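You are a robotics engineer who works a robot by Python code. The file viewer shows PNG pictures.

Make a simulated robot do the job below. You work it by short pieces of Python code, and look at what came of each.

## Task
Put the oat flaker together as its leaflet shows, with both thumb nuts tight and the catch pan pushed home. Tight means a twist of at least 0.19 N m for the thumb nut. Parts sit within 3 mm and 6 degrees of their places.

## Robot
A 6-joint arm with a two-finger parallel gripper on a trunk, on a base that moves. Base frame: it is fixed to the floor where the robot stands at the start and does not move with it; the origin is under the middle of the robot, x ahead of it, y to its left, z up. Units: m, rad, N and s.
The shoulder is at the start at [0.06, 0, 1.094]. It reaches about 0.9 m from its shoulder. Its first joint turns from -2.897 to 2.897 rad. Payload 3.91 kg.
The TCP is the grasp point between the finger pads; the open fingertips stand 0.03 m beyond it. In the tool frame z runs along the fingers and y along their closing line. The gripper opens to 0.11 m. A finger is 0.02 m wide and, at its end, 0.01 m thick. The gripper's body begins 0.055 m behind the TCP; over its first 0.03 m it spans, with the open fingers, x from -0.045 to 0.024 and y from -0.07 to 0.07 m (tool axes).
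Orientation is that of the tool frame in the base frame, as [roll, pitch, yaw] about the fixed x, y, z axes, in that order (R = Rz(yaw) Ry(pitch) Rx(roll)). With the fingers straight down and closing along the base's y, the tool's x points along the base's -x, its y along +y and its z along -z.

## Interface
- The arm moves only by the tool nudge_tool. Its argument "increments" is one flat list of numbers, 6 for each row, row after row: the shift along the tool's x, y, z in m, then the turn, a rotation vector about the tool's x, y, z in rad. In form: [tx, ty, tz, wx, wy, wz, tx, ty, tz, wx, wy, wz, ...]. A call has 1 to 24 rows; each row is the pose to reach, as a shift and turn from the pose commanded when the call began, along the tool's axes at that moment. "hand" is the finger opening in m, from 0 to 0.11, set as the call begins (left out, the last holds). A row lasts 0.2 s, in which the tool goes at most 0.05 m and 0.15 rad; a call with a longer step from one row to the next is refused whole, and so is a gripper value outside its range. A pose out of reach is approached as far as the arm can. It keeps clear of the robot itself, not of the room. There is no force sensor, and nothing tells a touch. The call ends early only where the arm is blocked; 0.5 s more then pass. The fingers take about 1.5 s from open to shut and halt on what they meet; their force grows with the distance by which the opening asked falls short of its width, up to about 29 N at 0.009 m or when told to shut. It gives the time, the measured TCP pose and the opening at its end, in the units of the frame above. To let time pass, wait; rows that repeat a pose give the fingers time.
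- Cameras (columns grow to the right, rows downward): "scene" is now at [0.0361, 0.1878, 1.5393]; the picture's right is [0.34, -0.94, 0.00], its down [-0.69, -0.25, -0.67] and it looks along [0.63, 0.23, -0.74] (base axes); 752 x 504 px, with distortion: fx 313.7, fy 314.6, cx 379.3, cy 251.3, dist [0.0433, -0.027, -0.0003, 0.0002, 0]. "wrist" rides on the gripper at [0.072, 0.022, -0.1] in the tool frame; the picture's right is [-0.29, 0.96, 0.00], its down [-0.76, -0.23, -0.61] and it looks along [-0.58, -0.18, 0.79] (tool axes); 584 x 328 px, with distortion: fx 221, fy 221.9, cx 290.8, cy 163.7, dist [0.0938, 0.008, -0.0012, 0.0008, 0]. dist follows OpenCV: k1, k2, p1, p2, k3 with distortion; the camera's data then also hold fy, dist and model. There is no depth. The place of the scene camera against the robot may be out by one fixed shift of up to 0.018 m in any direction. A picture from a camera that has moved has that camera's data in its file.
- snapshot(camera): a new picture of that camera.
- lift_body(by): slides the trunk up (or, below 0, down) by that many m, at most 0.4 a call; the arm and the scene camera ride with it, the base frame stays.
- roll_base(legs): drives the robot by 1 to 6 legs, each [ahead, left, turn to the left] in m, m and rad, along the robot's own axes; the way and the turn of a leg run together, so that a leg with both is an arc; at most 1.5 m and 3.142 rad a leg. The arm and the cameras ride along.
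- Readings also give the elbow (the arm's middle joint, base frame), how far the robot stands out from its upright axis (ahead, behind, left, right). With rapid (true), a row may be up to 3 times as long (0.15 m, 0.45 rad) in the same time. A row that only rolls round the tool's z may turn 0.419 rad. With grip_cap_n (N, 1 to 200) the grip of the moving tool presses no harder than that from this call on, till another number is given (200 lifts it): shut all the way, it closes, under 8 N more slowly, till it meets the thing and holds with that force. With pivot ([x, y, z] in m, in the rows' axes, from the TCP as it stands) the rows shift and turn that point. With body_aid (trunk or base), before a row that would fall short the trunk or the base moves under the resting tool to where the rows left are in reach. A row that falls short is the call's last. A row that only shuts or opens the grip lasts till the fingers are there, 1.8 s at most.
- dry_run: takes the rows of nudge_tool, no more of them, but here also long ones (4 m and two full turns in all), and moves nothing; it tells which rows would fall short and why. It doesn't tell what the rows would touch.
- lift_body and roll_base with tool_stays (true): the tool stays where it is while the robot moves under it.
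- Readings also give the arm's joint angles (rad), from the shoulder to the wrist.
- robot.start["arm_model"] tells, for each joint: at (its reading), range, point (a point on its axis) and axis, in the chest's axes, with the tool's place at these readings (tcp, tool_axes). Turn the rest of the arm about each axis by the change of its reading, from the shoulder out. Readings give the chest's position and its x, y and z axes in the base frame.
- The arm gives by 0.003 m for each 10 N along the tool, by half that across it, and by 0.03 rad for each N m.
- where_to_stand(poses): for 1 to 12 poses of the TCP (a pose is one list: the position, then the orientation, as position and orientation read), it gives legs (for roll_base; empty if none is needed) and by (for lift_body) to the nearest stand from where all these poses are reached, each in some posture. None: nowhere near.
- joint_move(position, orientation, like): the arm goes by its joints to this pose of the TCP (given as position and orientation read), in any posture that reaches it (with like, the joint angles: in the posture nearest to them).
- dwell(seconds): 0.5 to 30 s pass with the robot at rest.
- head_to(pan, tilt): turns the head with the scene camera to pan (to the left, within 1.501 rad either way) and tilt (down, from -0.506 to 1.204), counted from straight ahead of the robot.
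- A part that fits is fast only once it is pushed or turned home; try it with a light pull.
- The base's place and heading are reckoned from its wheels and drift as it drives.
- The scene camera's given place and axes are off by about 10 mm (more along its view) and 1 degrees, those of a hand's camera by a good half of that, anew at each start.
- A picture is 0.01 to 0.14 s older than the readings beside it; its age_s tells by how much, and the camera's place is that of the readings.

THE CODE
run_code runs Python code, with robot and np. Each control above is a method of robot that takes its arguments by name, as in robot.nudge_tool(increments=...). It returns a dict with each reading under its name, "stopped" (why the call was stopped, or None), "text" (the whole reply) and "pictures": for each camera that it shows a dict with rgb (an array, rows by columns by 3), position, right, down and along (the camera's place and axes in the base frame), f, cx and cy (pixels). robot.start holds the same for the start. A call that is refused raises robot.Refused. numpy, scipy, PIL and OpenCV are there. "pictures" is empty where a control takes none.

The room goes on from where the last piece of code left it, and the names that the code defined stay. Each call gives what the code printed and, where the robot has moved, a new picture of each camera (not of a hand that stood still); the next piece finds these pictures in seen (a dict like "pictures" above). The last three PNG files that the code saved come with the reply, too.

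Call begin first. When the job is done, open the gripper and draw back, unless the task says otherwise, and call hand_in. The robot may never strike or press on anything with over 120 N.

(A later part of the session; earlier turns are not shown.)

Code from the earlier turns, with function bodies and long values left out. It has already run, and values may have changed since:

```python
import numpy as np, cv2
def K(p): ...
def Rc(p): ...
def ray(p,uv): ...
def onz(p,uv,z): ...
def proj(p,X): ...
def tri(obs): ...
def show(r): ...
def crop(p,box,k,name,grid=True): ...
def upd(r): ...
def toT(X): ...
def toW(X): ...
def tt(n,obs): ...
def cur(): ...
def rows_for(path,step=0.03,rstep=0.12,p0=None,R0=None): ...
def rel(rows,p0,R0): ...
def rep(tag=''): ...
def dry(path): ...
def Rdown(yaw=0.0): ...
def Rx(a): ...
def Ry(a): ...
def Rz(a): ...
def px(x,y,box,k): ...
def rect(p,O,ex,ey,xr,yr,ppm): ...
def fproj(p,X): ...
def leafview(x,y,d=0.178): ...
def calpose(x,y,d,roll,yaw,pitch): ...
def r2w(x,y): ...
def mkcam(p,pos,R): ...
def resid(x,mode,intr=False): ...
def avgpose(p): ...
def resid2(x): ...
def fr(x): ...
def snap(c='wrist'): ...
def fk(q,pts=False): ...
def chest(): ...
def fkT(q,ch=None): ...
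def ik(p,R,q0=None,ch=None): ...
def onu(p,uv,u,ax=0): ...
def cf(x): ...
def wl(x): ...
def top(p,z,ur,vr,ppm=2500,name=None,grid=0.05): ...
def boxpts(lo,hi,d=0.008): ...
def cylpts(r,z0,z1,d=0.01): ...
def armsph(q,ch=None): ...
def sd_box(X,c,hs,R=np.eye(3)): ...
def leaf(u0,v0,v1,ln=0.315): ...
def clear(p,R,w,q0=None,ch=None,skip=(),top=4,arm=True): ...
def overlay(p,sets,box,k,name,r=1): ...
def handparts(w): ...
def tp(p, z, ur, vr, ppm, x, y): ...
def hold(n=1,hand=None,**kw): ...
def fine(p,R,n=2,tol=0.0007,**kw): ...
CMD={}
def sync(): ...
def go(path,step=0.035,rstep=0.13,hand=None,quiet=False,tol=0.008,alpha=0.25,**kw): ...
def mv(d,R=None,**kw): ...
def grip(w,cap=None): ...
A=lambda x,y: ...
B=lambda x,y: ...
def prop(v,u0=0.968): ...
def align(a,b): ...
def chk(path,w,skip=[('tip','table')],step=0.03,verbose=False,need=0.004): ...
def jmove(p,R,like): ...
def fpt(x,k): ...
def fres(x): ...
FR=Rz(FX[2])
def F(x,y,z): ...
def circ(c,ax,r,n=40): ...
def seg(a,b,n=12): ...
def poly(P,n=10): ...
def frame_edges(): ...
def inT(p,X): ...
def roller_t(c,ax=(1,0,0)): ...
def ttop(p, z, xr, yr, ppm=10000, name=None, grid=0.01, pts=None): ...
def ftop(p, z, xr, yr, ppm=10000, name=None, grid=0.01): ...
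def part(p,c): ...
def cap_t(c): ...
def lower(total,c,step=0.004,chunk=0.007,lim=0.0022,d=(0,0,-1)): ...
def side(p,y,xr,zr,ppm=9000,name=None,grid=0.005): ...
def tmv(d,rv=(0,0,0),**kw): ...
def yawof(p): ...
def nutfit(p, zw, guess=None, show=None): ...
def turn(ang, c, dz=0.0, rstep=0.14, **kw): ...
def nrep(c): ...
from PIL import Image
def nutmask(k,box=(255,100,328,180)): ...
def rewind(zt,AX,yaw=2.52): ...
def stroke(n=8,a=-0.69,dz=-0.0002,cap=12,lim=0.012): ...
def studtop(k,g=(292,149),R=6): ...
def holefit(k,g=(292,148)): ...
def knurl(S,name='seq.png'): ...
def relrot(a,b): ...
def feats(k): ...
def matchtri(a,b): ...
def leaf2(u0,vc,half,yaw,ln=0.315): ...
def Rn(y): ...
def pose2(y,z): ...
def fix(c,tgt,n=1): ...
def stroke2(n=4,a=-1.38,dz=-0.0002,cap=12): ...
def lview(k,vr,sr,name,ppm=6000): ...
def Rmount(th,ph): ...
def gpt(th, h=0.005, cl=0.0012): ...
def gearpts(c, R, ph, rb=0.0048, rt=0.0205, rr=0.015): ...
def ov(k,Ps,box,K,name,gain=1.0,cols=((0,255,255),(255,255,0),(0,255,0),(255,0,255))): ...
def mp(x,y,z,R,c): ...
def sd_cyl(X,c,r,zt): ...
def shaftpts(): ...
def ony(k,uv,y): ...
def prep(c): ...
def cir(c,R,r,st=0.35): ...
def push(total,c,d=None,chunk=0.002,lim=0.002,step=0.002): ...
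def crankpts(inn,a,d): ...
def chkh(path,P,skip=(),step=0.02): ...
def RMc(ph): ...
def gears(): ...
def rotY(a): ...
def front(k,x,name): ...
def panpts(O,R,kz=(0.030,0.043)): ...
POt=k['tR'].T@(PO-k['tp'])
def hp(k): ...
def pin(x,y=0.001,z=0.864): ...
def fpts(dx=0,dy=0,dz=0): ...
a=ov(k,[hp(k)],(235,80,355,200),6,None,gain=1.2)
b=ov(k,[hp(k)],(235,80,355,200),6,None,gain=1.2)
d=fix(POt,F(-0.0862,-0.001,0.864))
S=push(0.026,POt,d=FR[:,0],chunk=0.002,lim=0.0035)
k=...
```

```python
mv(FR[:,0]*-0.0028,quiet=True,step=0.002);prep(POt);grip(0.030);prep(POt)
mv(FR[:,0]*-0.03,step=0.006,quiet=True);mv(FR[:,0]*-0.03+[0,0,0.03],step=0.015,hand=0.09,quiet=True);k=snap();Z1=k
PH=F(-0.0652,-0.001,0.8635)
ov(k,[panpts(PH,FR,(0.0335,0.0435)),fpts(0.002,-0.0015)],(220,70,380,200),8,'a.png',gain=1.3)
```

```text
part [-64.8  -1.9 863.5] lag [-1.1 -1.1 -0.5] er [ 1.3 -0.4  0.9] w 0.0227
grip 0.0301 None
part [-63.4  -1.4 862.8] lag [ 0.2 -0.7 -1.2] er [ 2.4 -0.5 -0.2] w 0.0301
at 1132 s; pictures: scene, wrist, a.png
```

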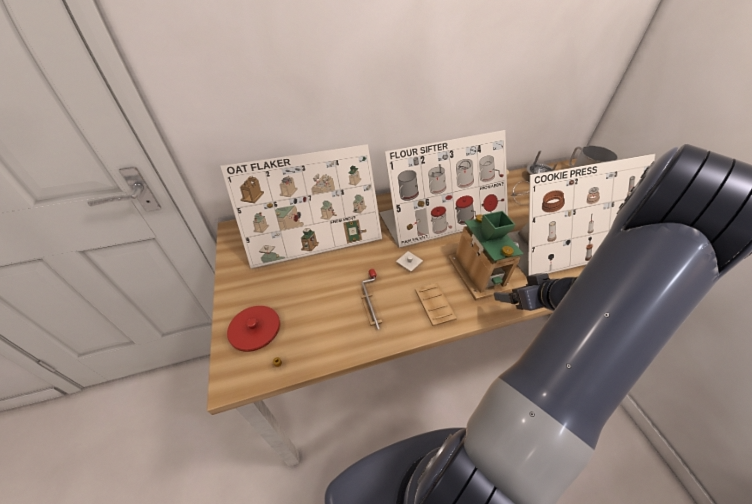

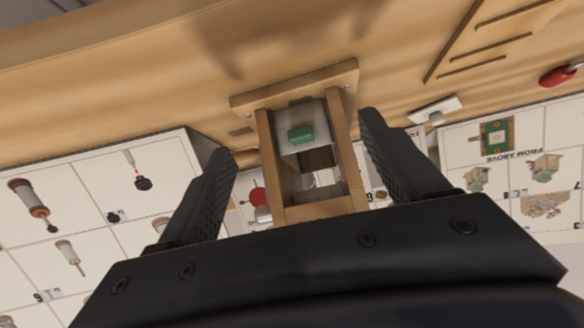

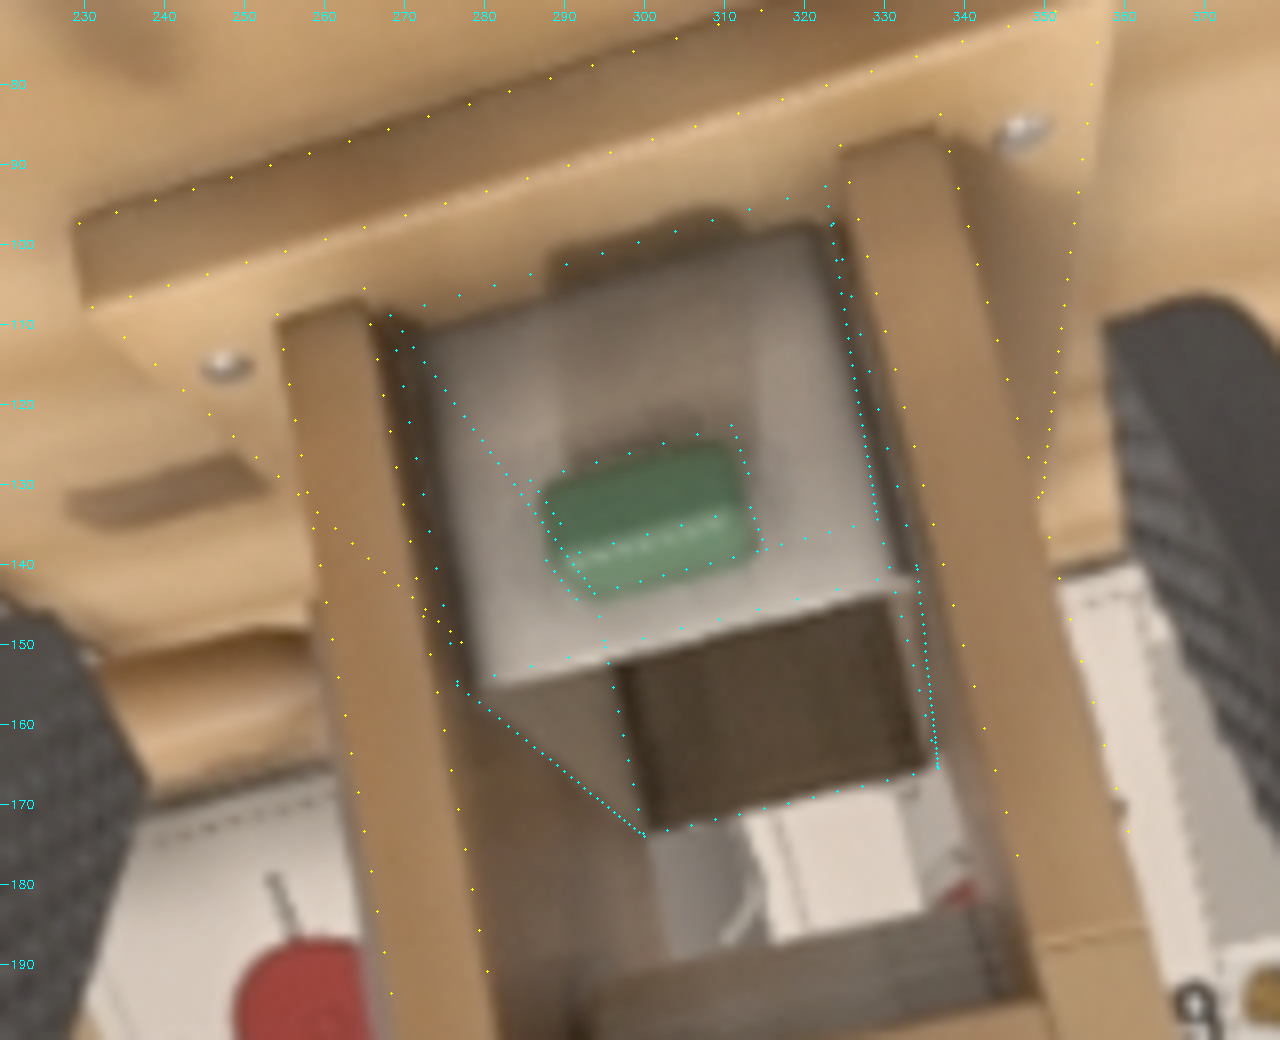

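```python
LC=np.array([0.868,-0.195,0.859])
path=[(CMD['p']+[-0.03,0.02,0.08],CMD['R']),(np.array([0.62,-0.27,1.08]),Rdown(0)),(np.array([0.84,-0.20,1.02]),Rdown(-0.5)),(np.array([0.855,-0.19,0.95]),Rdown(-0.5))]
chk(path,0.09,need=0.015);go(path,hand=0.09);LA=snap()
path=[(np.array([0.855,-0.19,0.95]),Rdown(1.05))];chk(path,0.09,need=0.012);go(path);LB=snap()
for i,k in enumerate((LA,LB)): top(k,0.859,(0.82,0.92),(-0.245,-0.145),9000,'v%d.png'%i,0.01)
```

```text
worst ([(0.044, 'tip', 'frame'), (0.062, 'fing', 'frame')], array([ 0.675, -0.252,  1.065]), array([ 0.54,  0.59,  0.  ,  1.5 , -0.  ,  1.05, -0.41])) end q [ 0.29  1.1   0.    0.95 -0.    1.1   0.21]
e(mm)[ 0.3 -1.  -2.8] er(mrad)[-3  3 -5] t 1136.2 p [ 0.8553 -0.191   0.9472] z [-0.003 -0.003 -1.   ] y [ 0.484  0.875 -0.004] w 0.0901 q [ 0.29  1.1   0.    0.95 -0.    1.09  0.21] 
worst ([(0.046, 'tip', 'lid'), (0.061, 'tip', 'sifter')], array([ 0.855, -0.19 ,  0.95 ]), array([ 0.29,  1.1 ,  0.  ,  0.95, -0.  ,  1.1 , -1.2 ])) end q [ 0.29  1.1   0.    0.95 -0.    1.1  -1.34]
e(mm)[ 0.9  1.  -0.7] er(mrad)[ 2  3 -2] t 1139.6 p [ 0.8559 -0.189   0.9493] z [-0.003  0.002 -1.   ] y [-0.866  0.5    0.004] w 0.0901 q [ 0.29  1.1   0.    0.94  0.    1.1  -1.34]
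at 1140 s; pictures: scene, wrist, v0.png, v1.png
```

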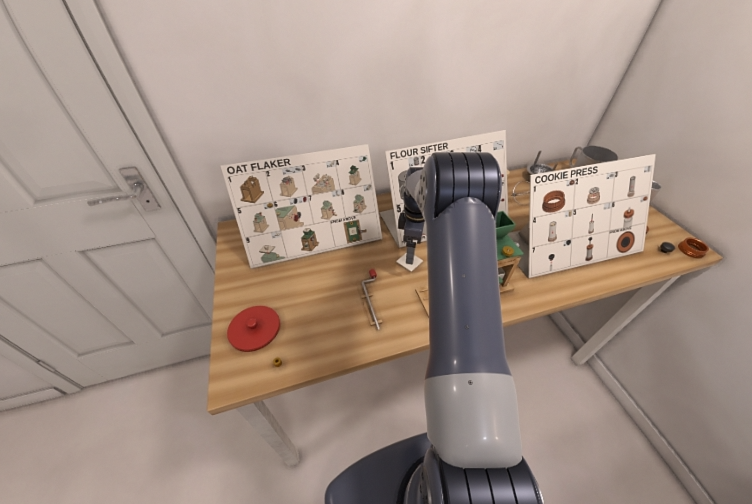

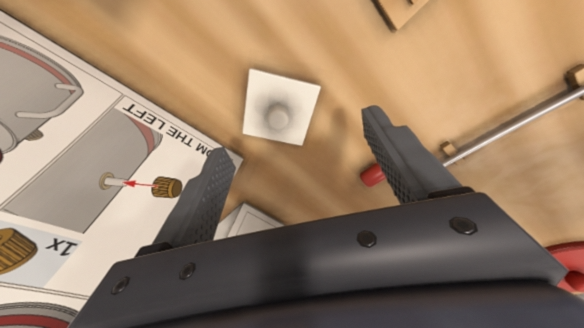

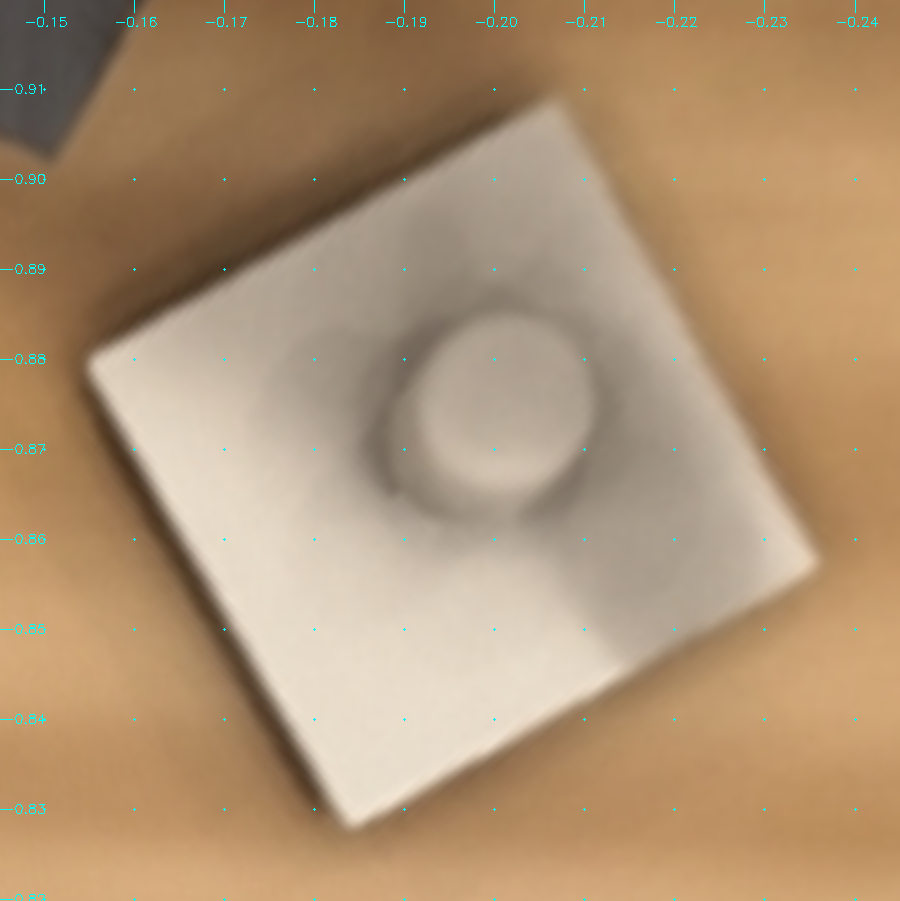

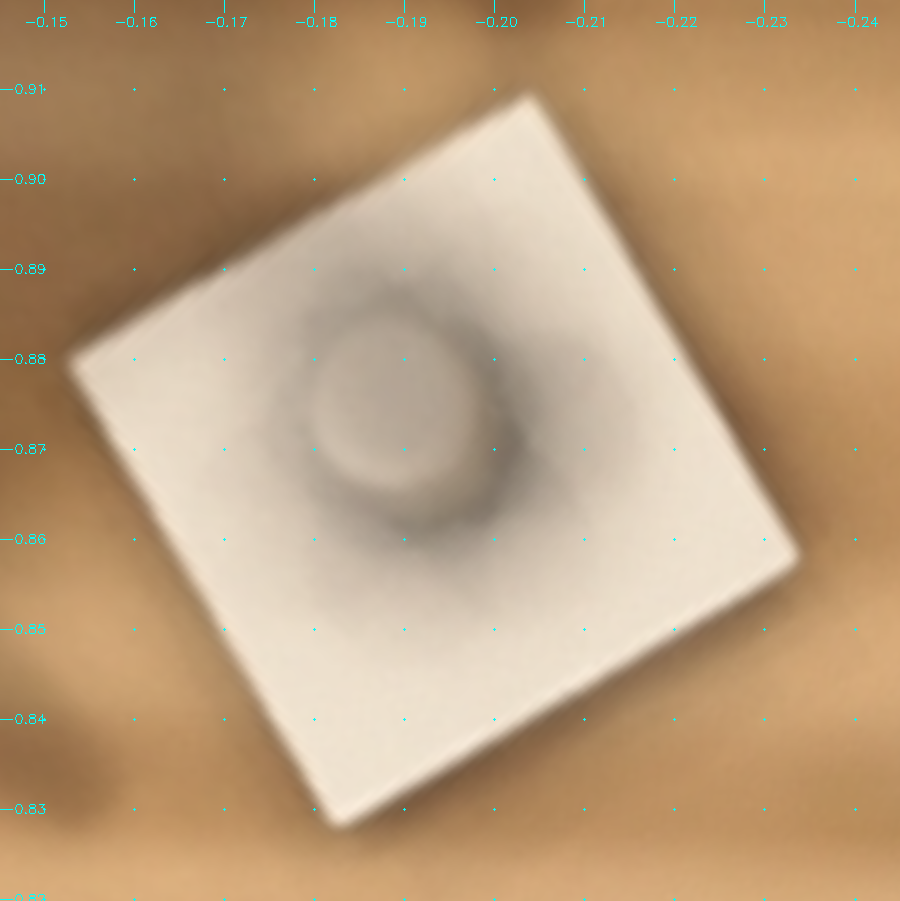

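```python
LC=np.array([0.8675,-0.1943,0.862]);lyaw=np.radians(29.8);RL=Rdown(lyaw)
lt=np.array([0,0,0.0315])
path=[(LC+[0,0,0.085],RL),(LC+[0,0,0.0315+0.025],RL)];chk(path,0.032,need=0.005);go(path,hand=0.032,step=0.02,alpha=0)
d=fix(lt,LC+[0,0,0.008]);mv(d,quiet=True,step=0.007);d=fix(lt,LC);mv(d,quiet=True,step=0.004)
k=snap();print(((inT(k,lt)-LC)*1000).round(1))
def lidpts(c,R):
    s=np.linspace(-0.0295,0.0295,13);P=[[a,b,0] for a in s for b in (-0.0295,0.0295)]+[[b,a,0] for a in s for b in (-0.0295,0.0295)]+[[0.009*np.cos(t),0.009*np.sin(t),0.015] for t in np.arange(0,6.28,0.35)]
    return c+np.array(P)@R.T
ov(k,[lidpts(LC,Rz(lyaw))],(230,80,360,200),8,'a.png')
grip(0.0,cap=20);k=snap();L5=k;LCt=k['tR'].T@(LC-k['tp']);LRt=k['tR'].T@Rz(lyaw);print(LCt)
mv([0,0,0.04],step=0.01);k=snap();L6=k;ov(k,[lidpts(inT(k,LCt),k['tR']@LRt)],(230,80,360,200),8,'b.png')
```

```text
worst ([(0.01, 'tip', 'lid'), (0.034, 'fing', 'lid')], array([ 0.868, -0.194,  0.918]), array([ 0.29,  1.18,  0.  ,  0.88, -0.  ,  1.08, -0.81])) end q [ 0.29  1.18  0.    0.88 -0.    1.08 -0.81]
e(mm)[ 0.8 -1.7  0.1] er(mrad)[-2  1  1] t 1141.5 p [ 0.8683 -0.196   0.9186] z [-0.001 -0.002 -1.   ] y [-0.498  0.867 -0.002] w 0.0321 q [ 0.3   1.18  0.    0.87 -0.    1.09 -0.82] 
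[-0.4  0.1 -0.3]
grip 0.0167 None
[0.0003 0.     0.0317]
e(mm)[ 0.8 -0.3  0.5] er(mrad)[-3  0  1] t 1146.5 p [ 0.8676 -0.1937  0.9343] z [-0.    -0.003 -1.   ] y [-0.498  0.867 -0.003] w 0.0167 q [ 0.29  1.16  0.    0.88 -0.    1.11 -0.81]
at 1146 s; pictures: scene, wrist, a.png, b.png
```

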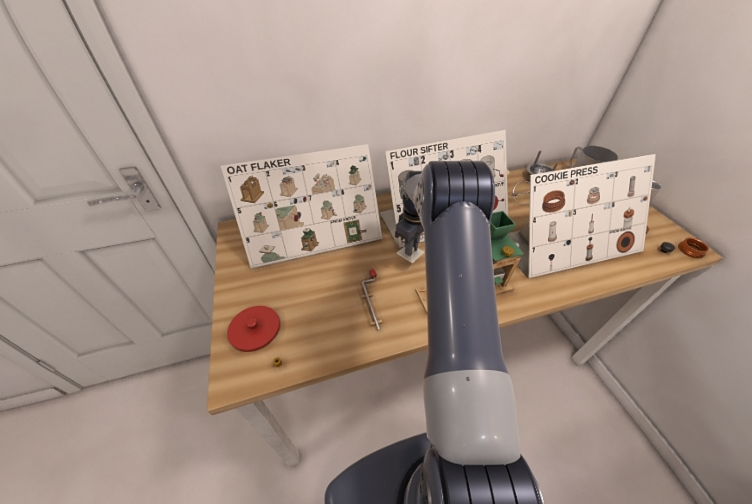

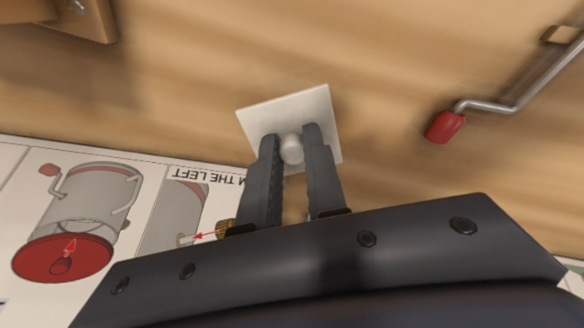

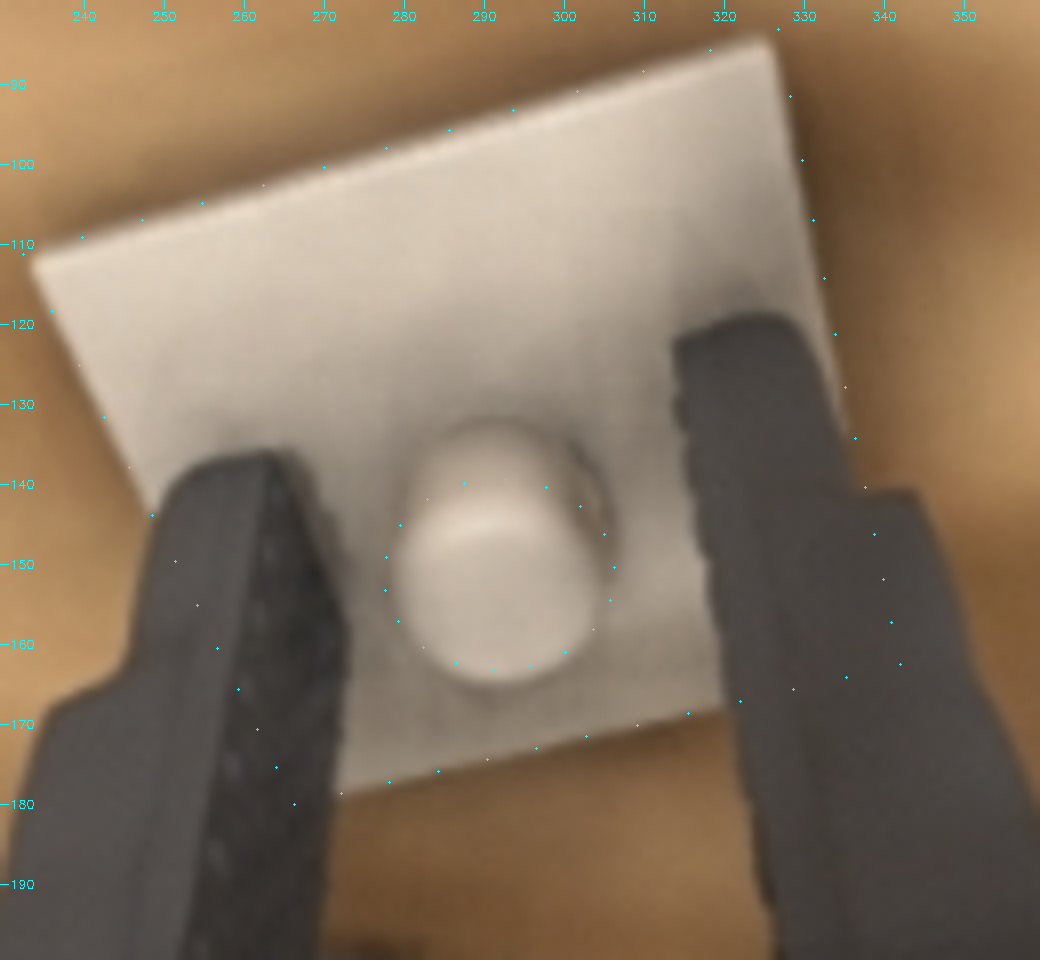

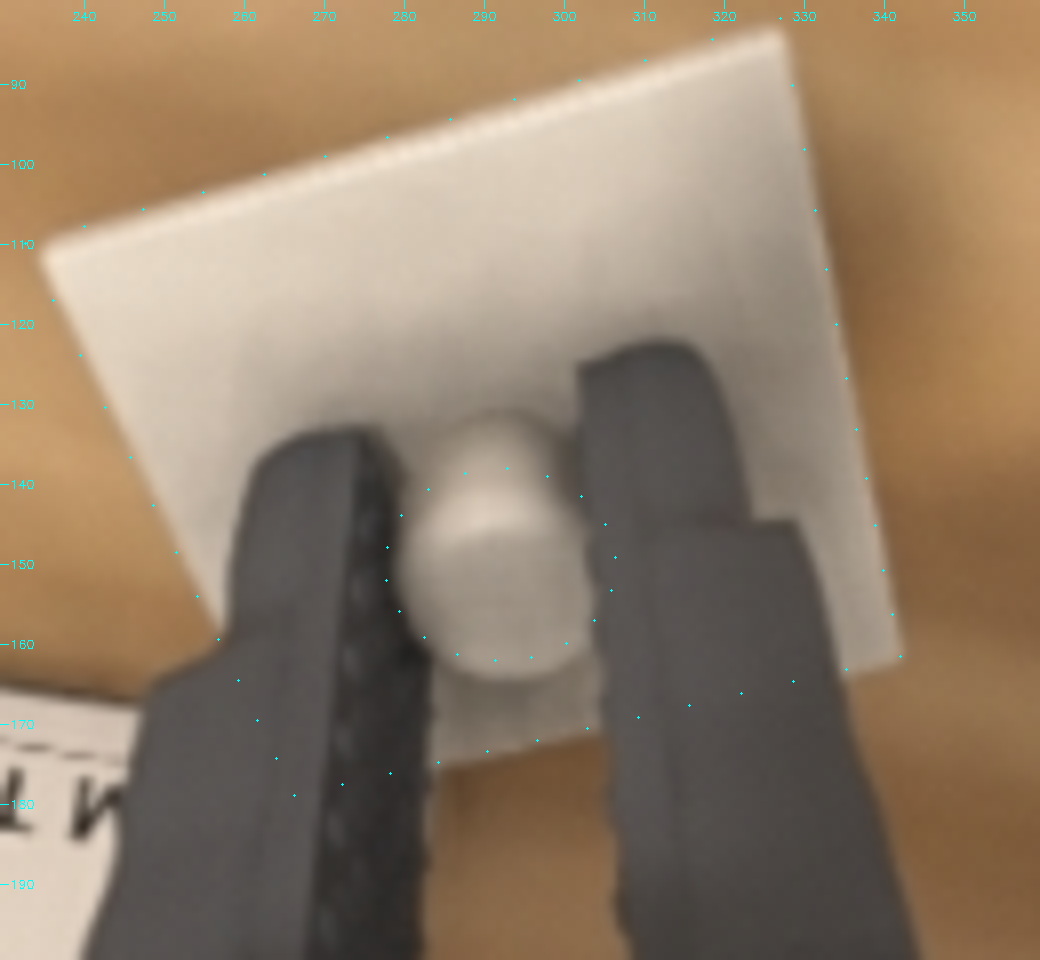

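```python
LCt=np.array([-0.0003,0.0003,0.0317]);RH=FR@LRt.T
def pl(x,y,z): return (F(x,y,z)-RH@LCt,RH)
path=[(CMD['p']+[-0.02,0,0.2],CMD['R']),pl(0.06,0.0,1.105)];chk(path,0.017,need=0.015);go(path,step=0.03);HA=snap()
path=[pl(0.0,0.075,1.095)];chk(path,0.017,need=0.015);go(path,step=0.02);HB=snap()
for i,k in enumerate((HA,HB)): ftop(k,1.062,(-0.04,0.04),(-0.04,0.04),11000,'v%d.png'%i,0.01)
```

```text
worst ([(0.049, 'tip', 'hopper'), (0.071, 'fing', 'hopper')], array([ 0.827, -0.38 ,  1.137]), array([ 0.59,  1.12,  0.  ,  0.31, -0.  ,  1.71, -0.59])) end q [ 0.59  1.12  0.    0.31 -0.    1.71 -0.59]
e(mm)[ 1.1 -1.3 -1. ] er(mrad)[2 1 0] t 1149.8 p [ 0.8286 -0.3818  1.1357] z [-0.003  0.001 -1.   ] y [0.002 1.    0.001] w 0.0167 q [ 0.59  1.13  0.    0.3  -0.    1.71 -0.59] 
worst ([(0.038, 'tip', 'hopper'), (0.061, 'fing', 'hopper')], array([ 0.783, -0.324,  1.129]), array([ 0.55,  0.85,  0.  ,  0.84, -0.  ,  1.45, -0.55])) end q [ 0.53  0.78  0.    0.96 -0.    1.39 -0.53]
e(mm)[-0.2 -0.8 -0.6] er(mrad)[1 2 2] t 1151.2 p [ 0.7676 -0.3059  1.1261] z [-0.004 -0.001 -1.   ] y [ 0.     1.    -0.001] w 0.0167 q [ 0.54  0.79  0.    0.96 -0.    1.4  -0.54]
at 1151 s; pictures: scene, wrist, v0.png, v1.png
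```

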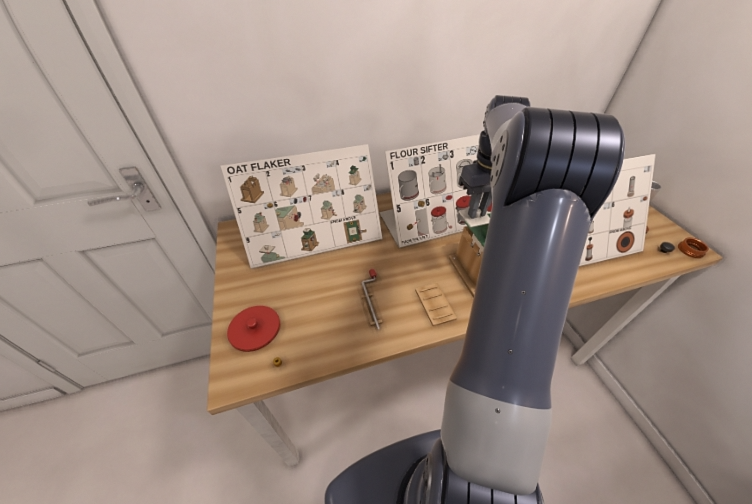

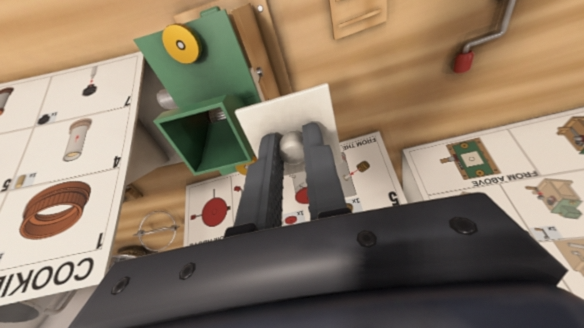

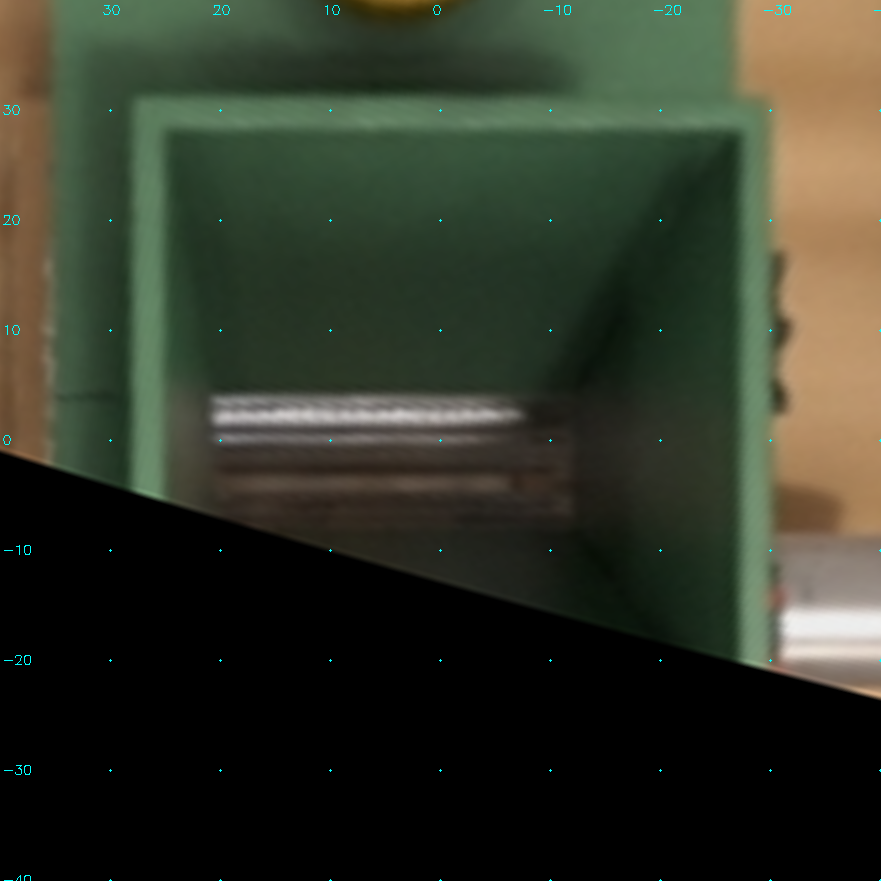

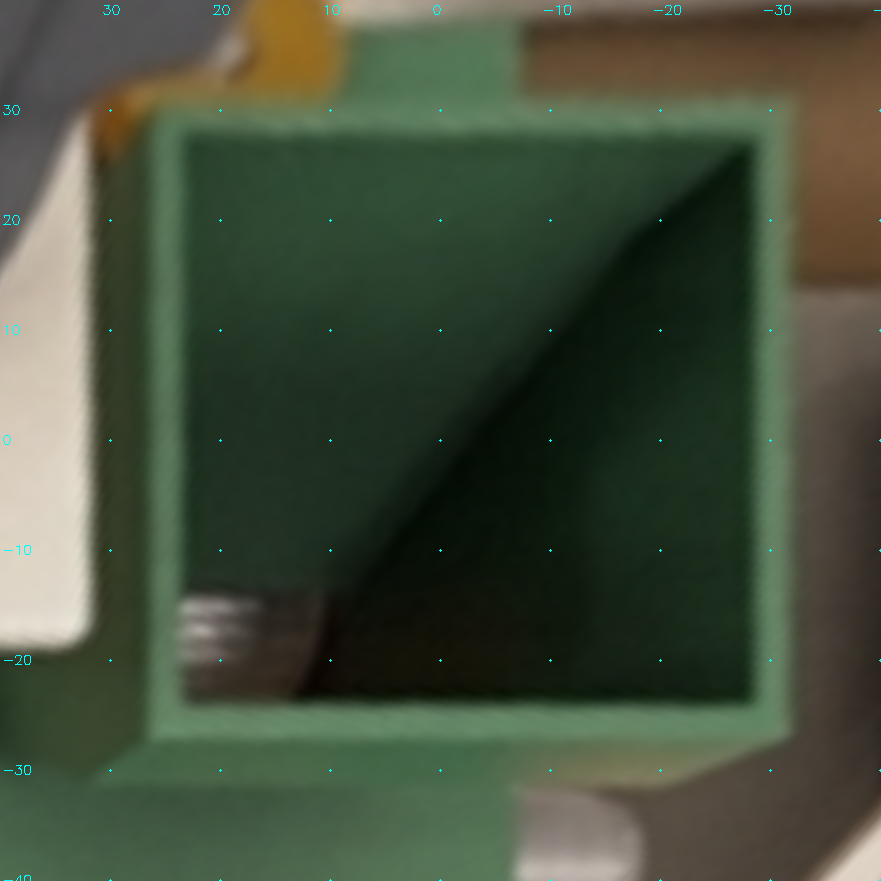

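```python
go(pl(0.0015,-0.001,1.095),step=0.015)
k=prep(LCt); ks=snap('scene')
def sq(h,z,cx=0.0015,cy=-0.001):
    s=np.linspace(-h,h,13); return np.array([F(cx+a,cy+b,z) for a in s for b in(-h,h)]+[F(cx+b,cy+a,z) for a in s for b in(-h,h)])
ov(k,[lidpts(inT(k,LCt),k['tR']@LRt),sq(0.029,1.064)],(140,0,480,300),4,'a.png')
```

```text
e(mm)[-0.2 -0.1  0.6] er(mrad)[1 2 2] t 1152.8 p [ 0.7687 -0.3813  1.1273] z [-0.004 -0.001 -1.   ] y [ 0.     1.    -0.001] w 0.0167 q [ 0.64  0.92  0.    0.72 -0.    1.5  -0.65] 
part [   1.4   -0.8 1096.4] lag [0.1 0.2 1.3] er [1.6 1.6 2.4] w 0.0167
at 1153 s; pictures: scene, wrist, a.png
```

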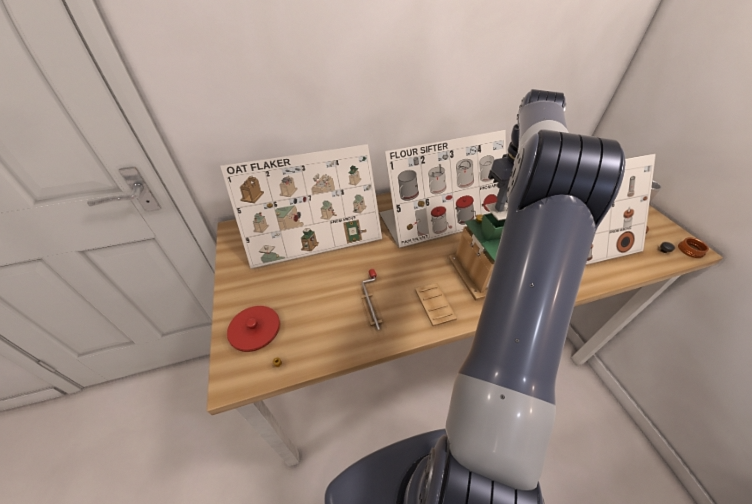

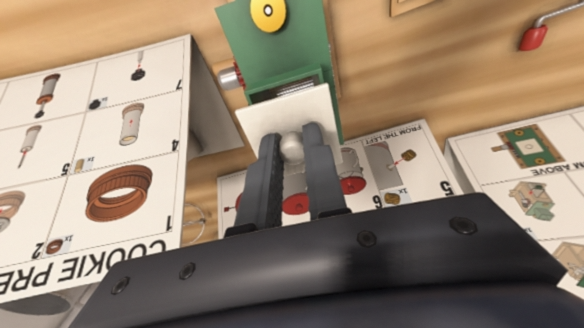

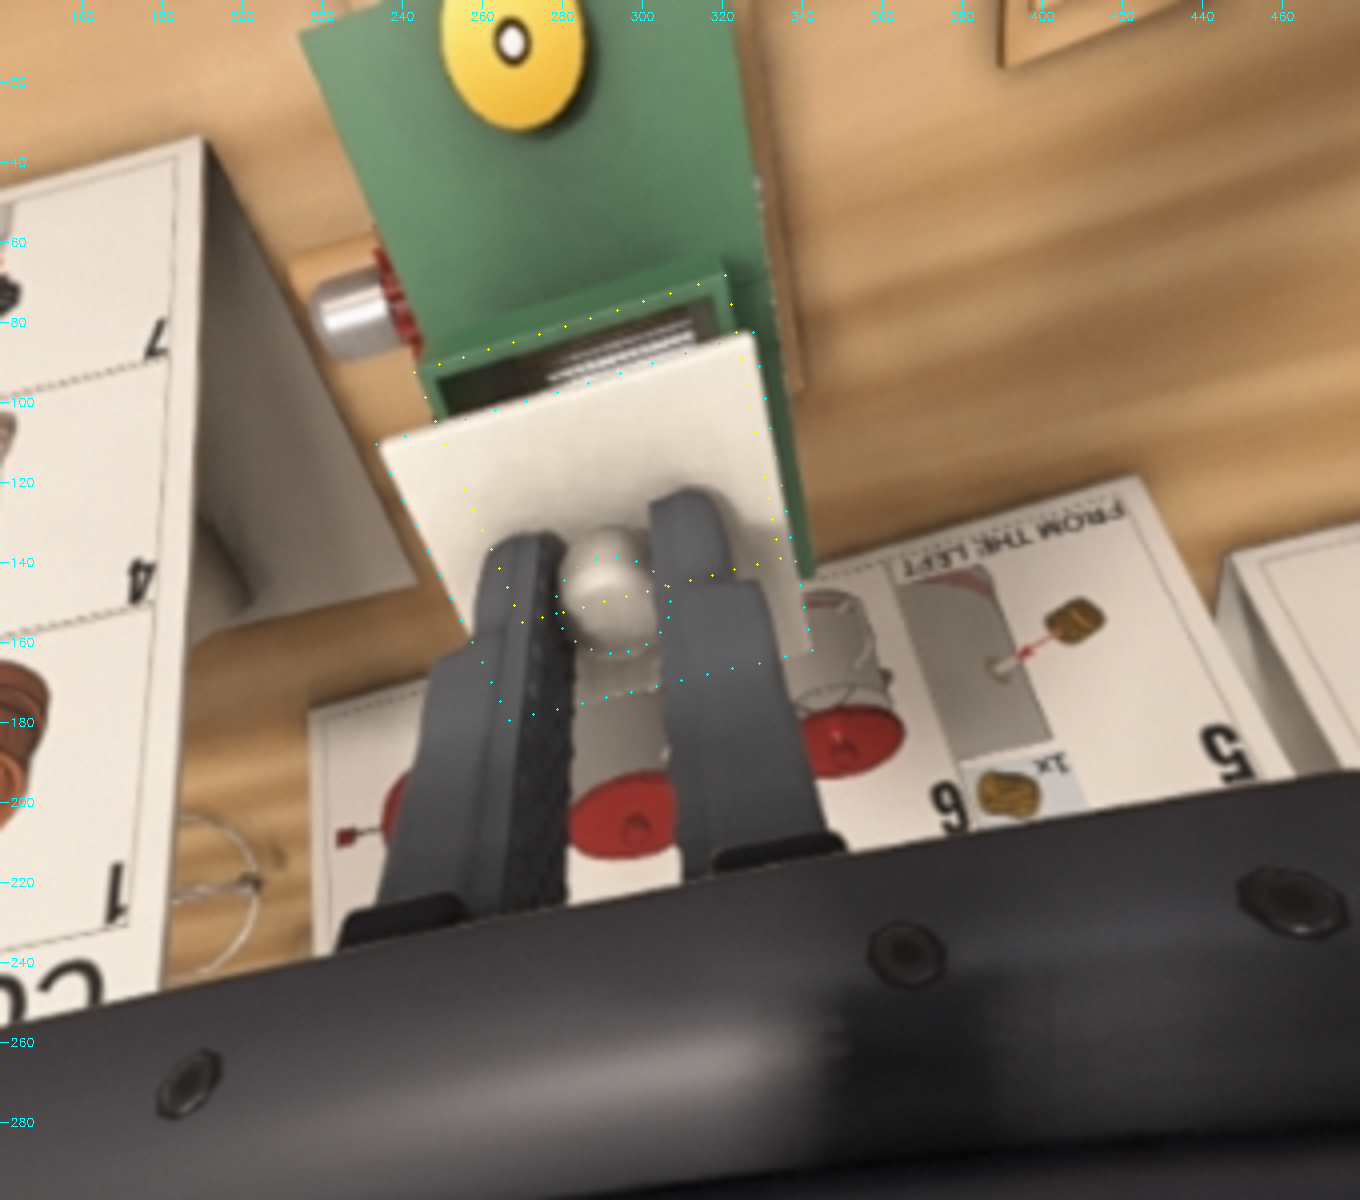

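```python
go(pl(0.0015,-0.001,1.082),step=0.006,alpha=0)
k=prep(LCt)
ov(k,[lidpts(inT(k,LCt),k['tR']@LRt),sq(0.029,1.064),sq(0.026,1.064)],(220,50,360,190),9,'a.png',gain=1.3)
ftop(k,1.064,(-0.045,0.0),(-0.045,0.045),14000,'b.png')
```

```text
e(mm)[ 0.1 -0.3  0.9] er(mrad)[1 2 2] t 1153.7 p [ 0.7691 -0.3815  1.1146] z [-0.004 -0.001 -1.   ] y [ 0.     1.    -0.001] w 0.0167 q [ 0.64  0.93  0.    0.74 -0.    1.47 -0.65] 
part [   1.3   -1.2 1082.7] lag [-0.2 -0.3  0.7] er [1.7 1.8 3.3] w 0.0167
at 1154 s; pictures: scene, wrist, a.png, b.png
```

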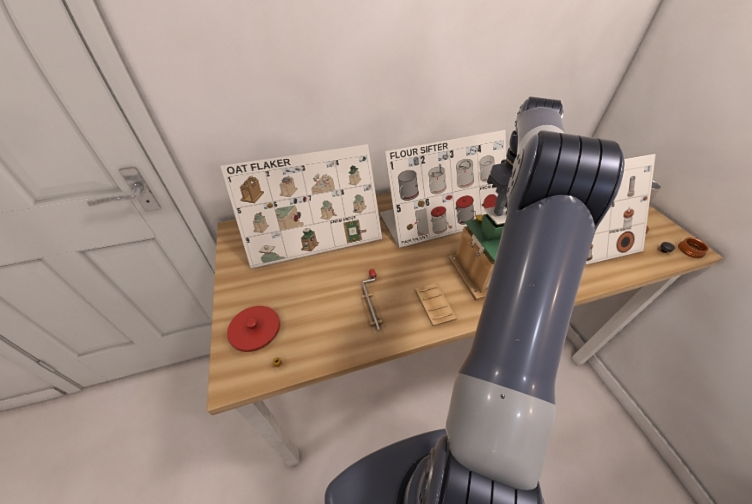

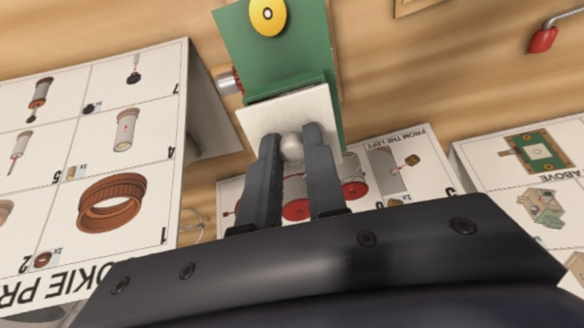

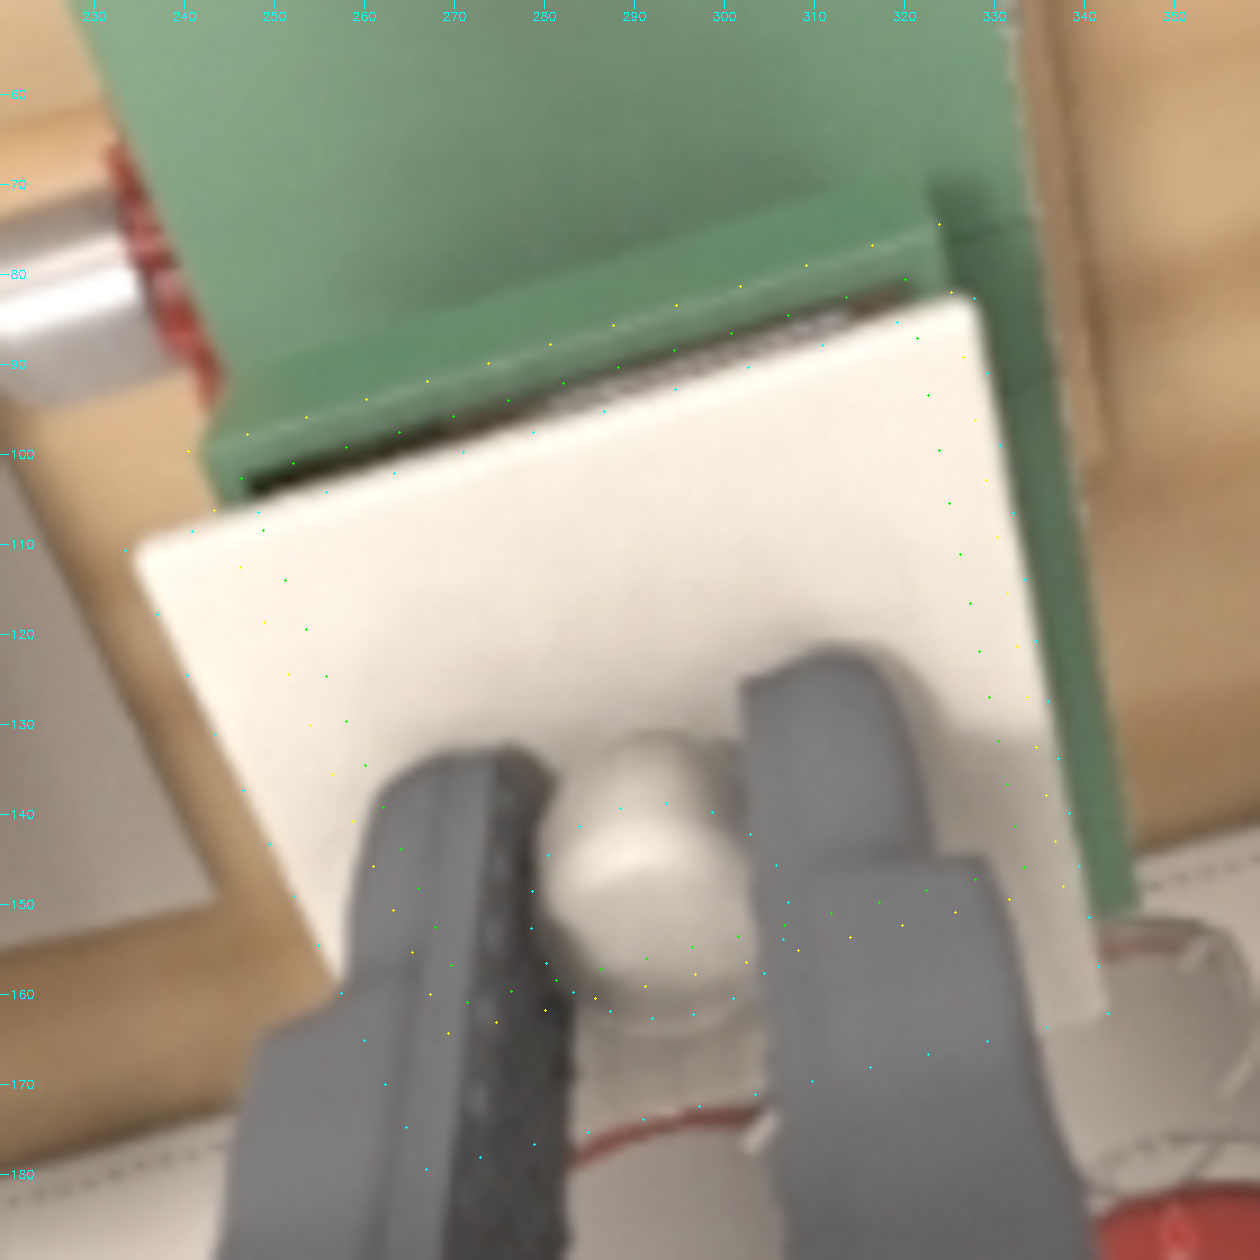

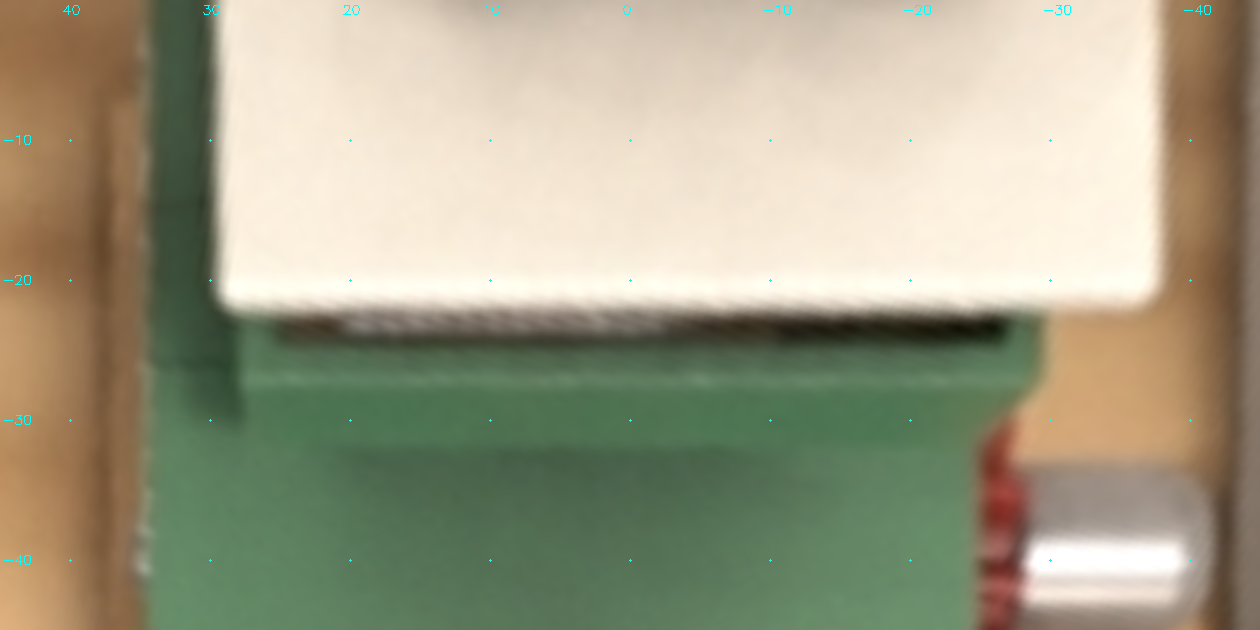

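```python
mv((0,0.0002,-0.003),step=0.003,quiet=True)
S=push(0.016,LCt,d=(0,0,-1),chunk=0.002,lim=0.0015)
k=S[-1]
ov(k,[lidpts(inT(k,LCt),k['tR']@LRt),sq(0.029,1.064)],(220,50,360,190),9,'a.png',gain=1.3)
```

```text
part [   1.8   -1.1 1076.8] lag [ 0.3 -0.4 -0.2] er [1.3 2.  3.1] w 0.0167
part [   2.1   -1.4 1076.2] lag [ 0.6 -0.7  1.2] er [1.3 1.  2.6] w 0.0167
held up
at 1156 s; pictures: scene, wrist, a.png
```

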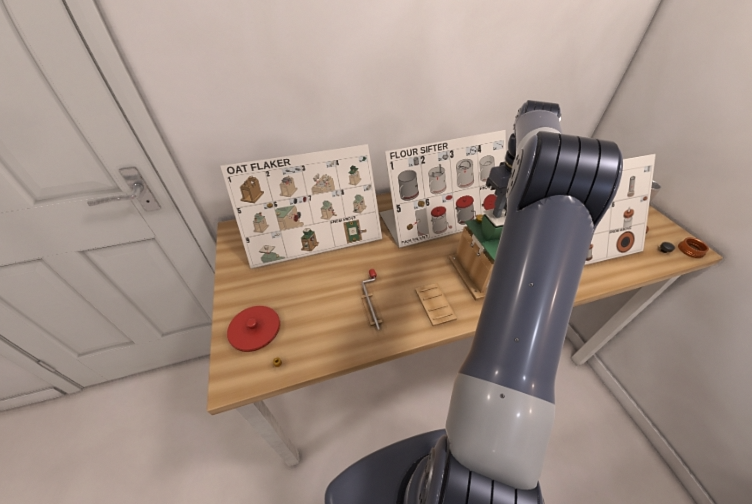

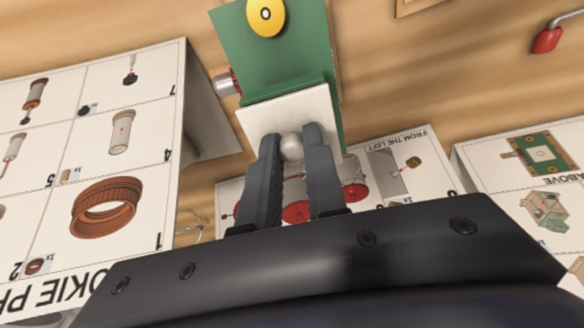

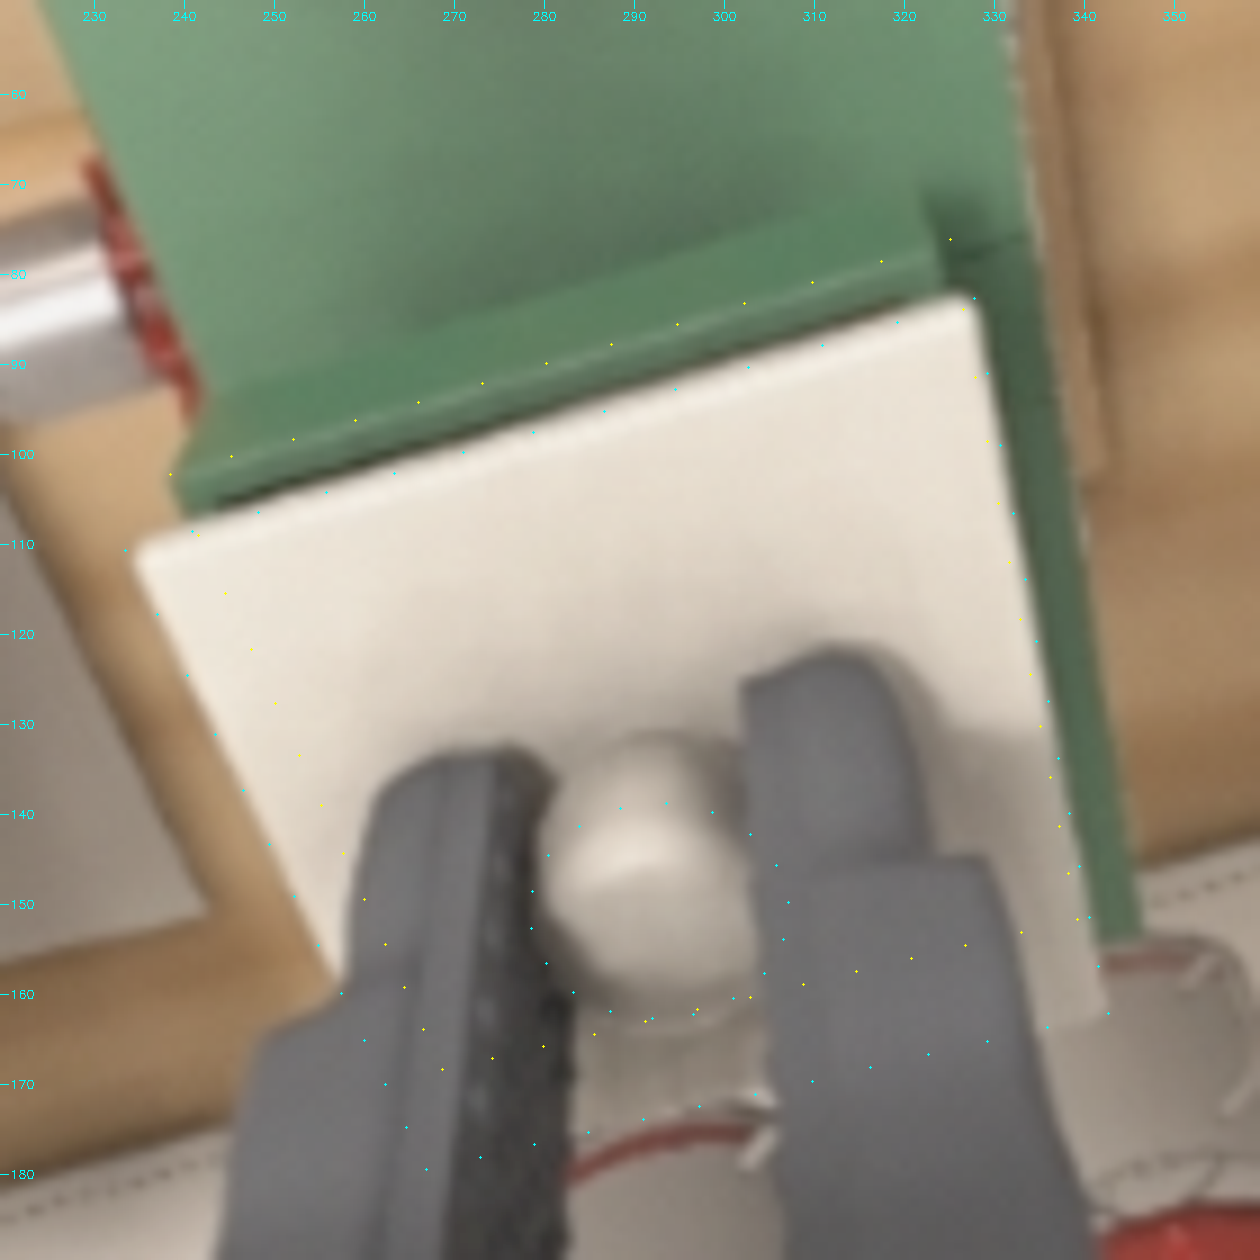

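```python
S=push(0.004,LCt,d=(0,0,-1),chunk=0.002,lim=0.0015)
k=S[-1]
ov(k,[lidpts(inT(k,LCt),k['tR']@LRt),sq(0.029,1.064)],(220,50,360,190),9,'a.png',gain=1.3)
```

```text
part [   1.    -1.3 1074.5] lag [-0.4 -0.4  1.5] er [-0.8  1.3  2.6] w 0.0167
part [   1.4   -0.8 1073.7] lag [-0.  -0.   2.7] er [-1.3  1.7  0.9] w 0.0167
held up
at 1157 s; pictures: scene, wrist, a.png
```

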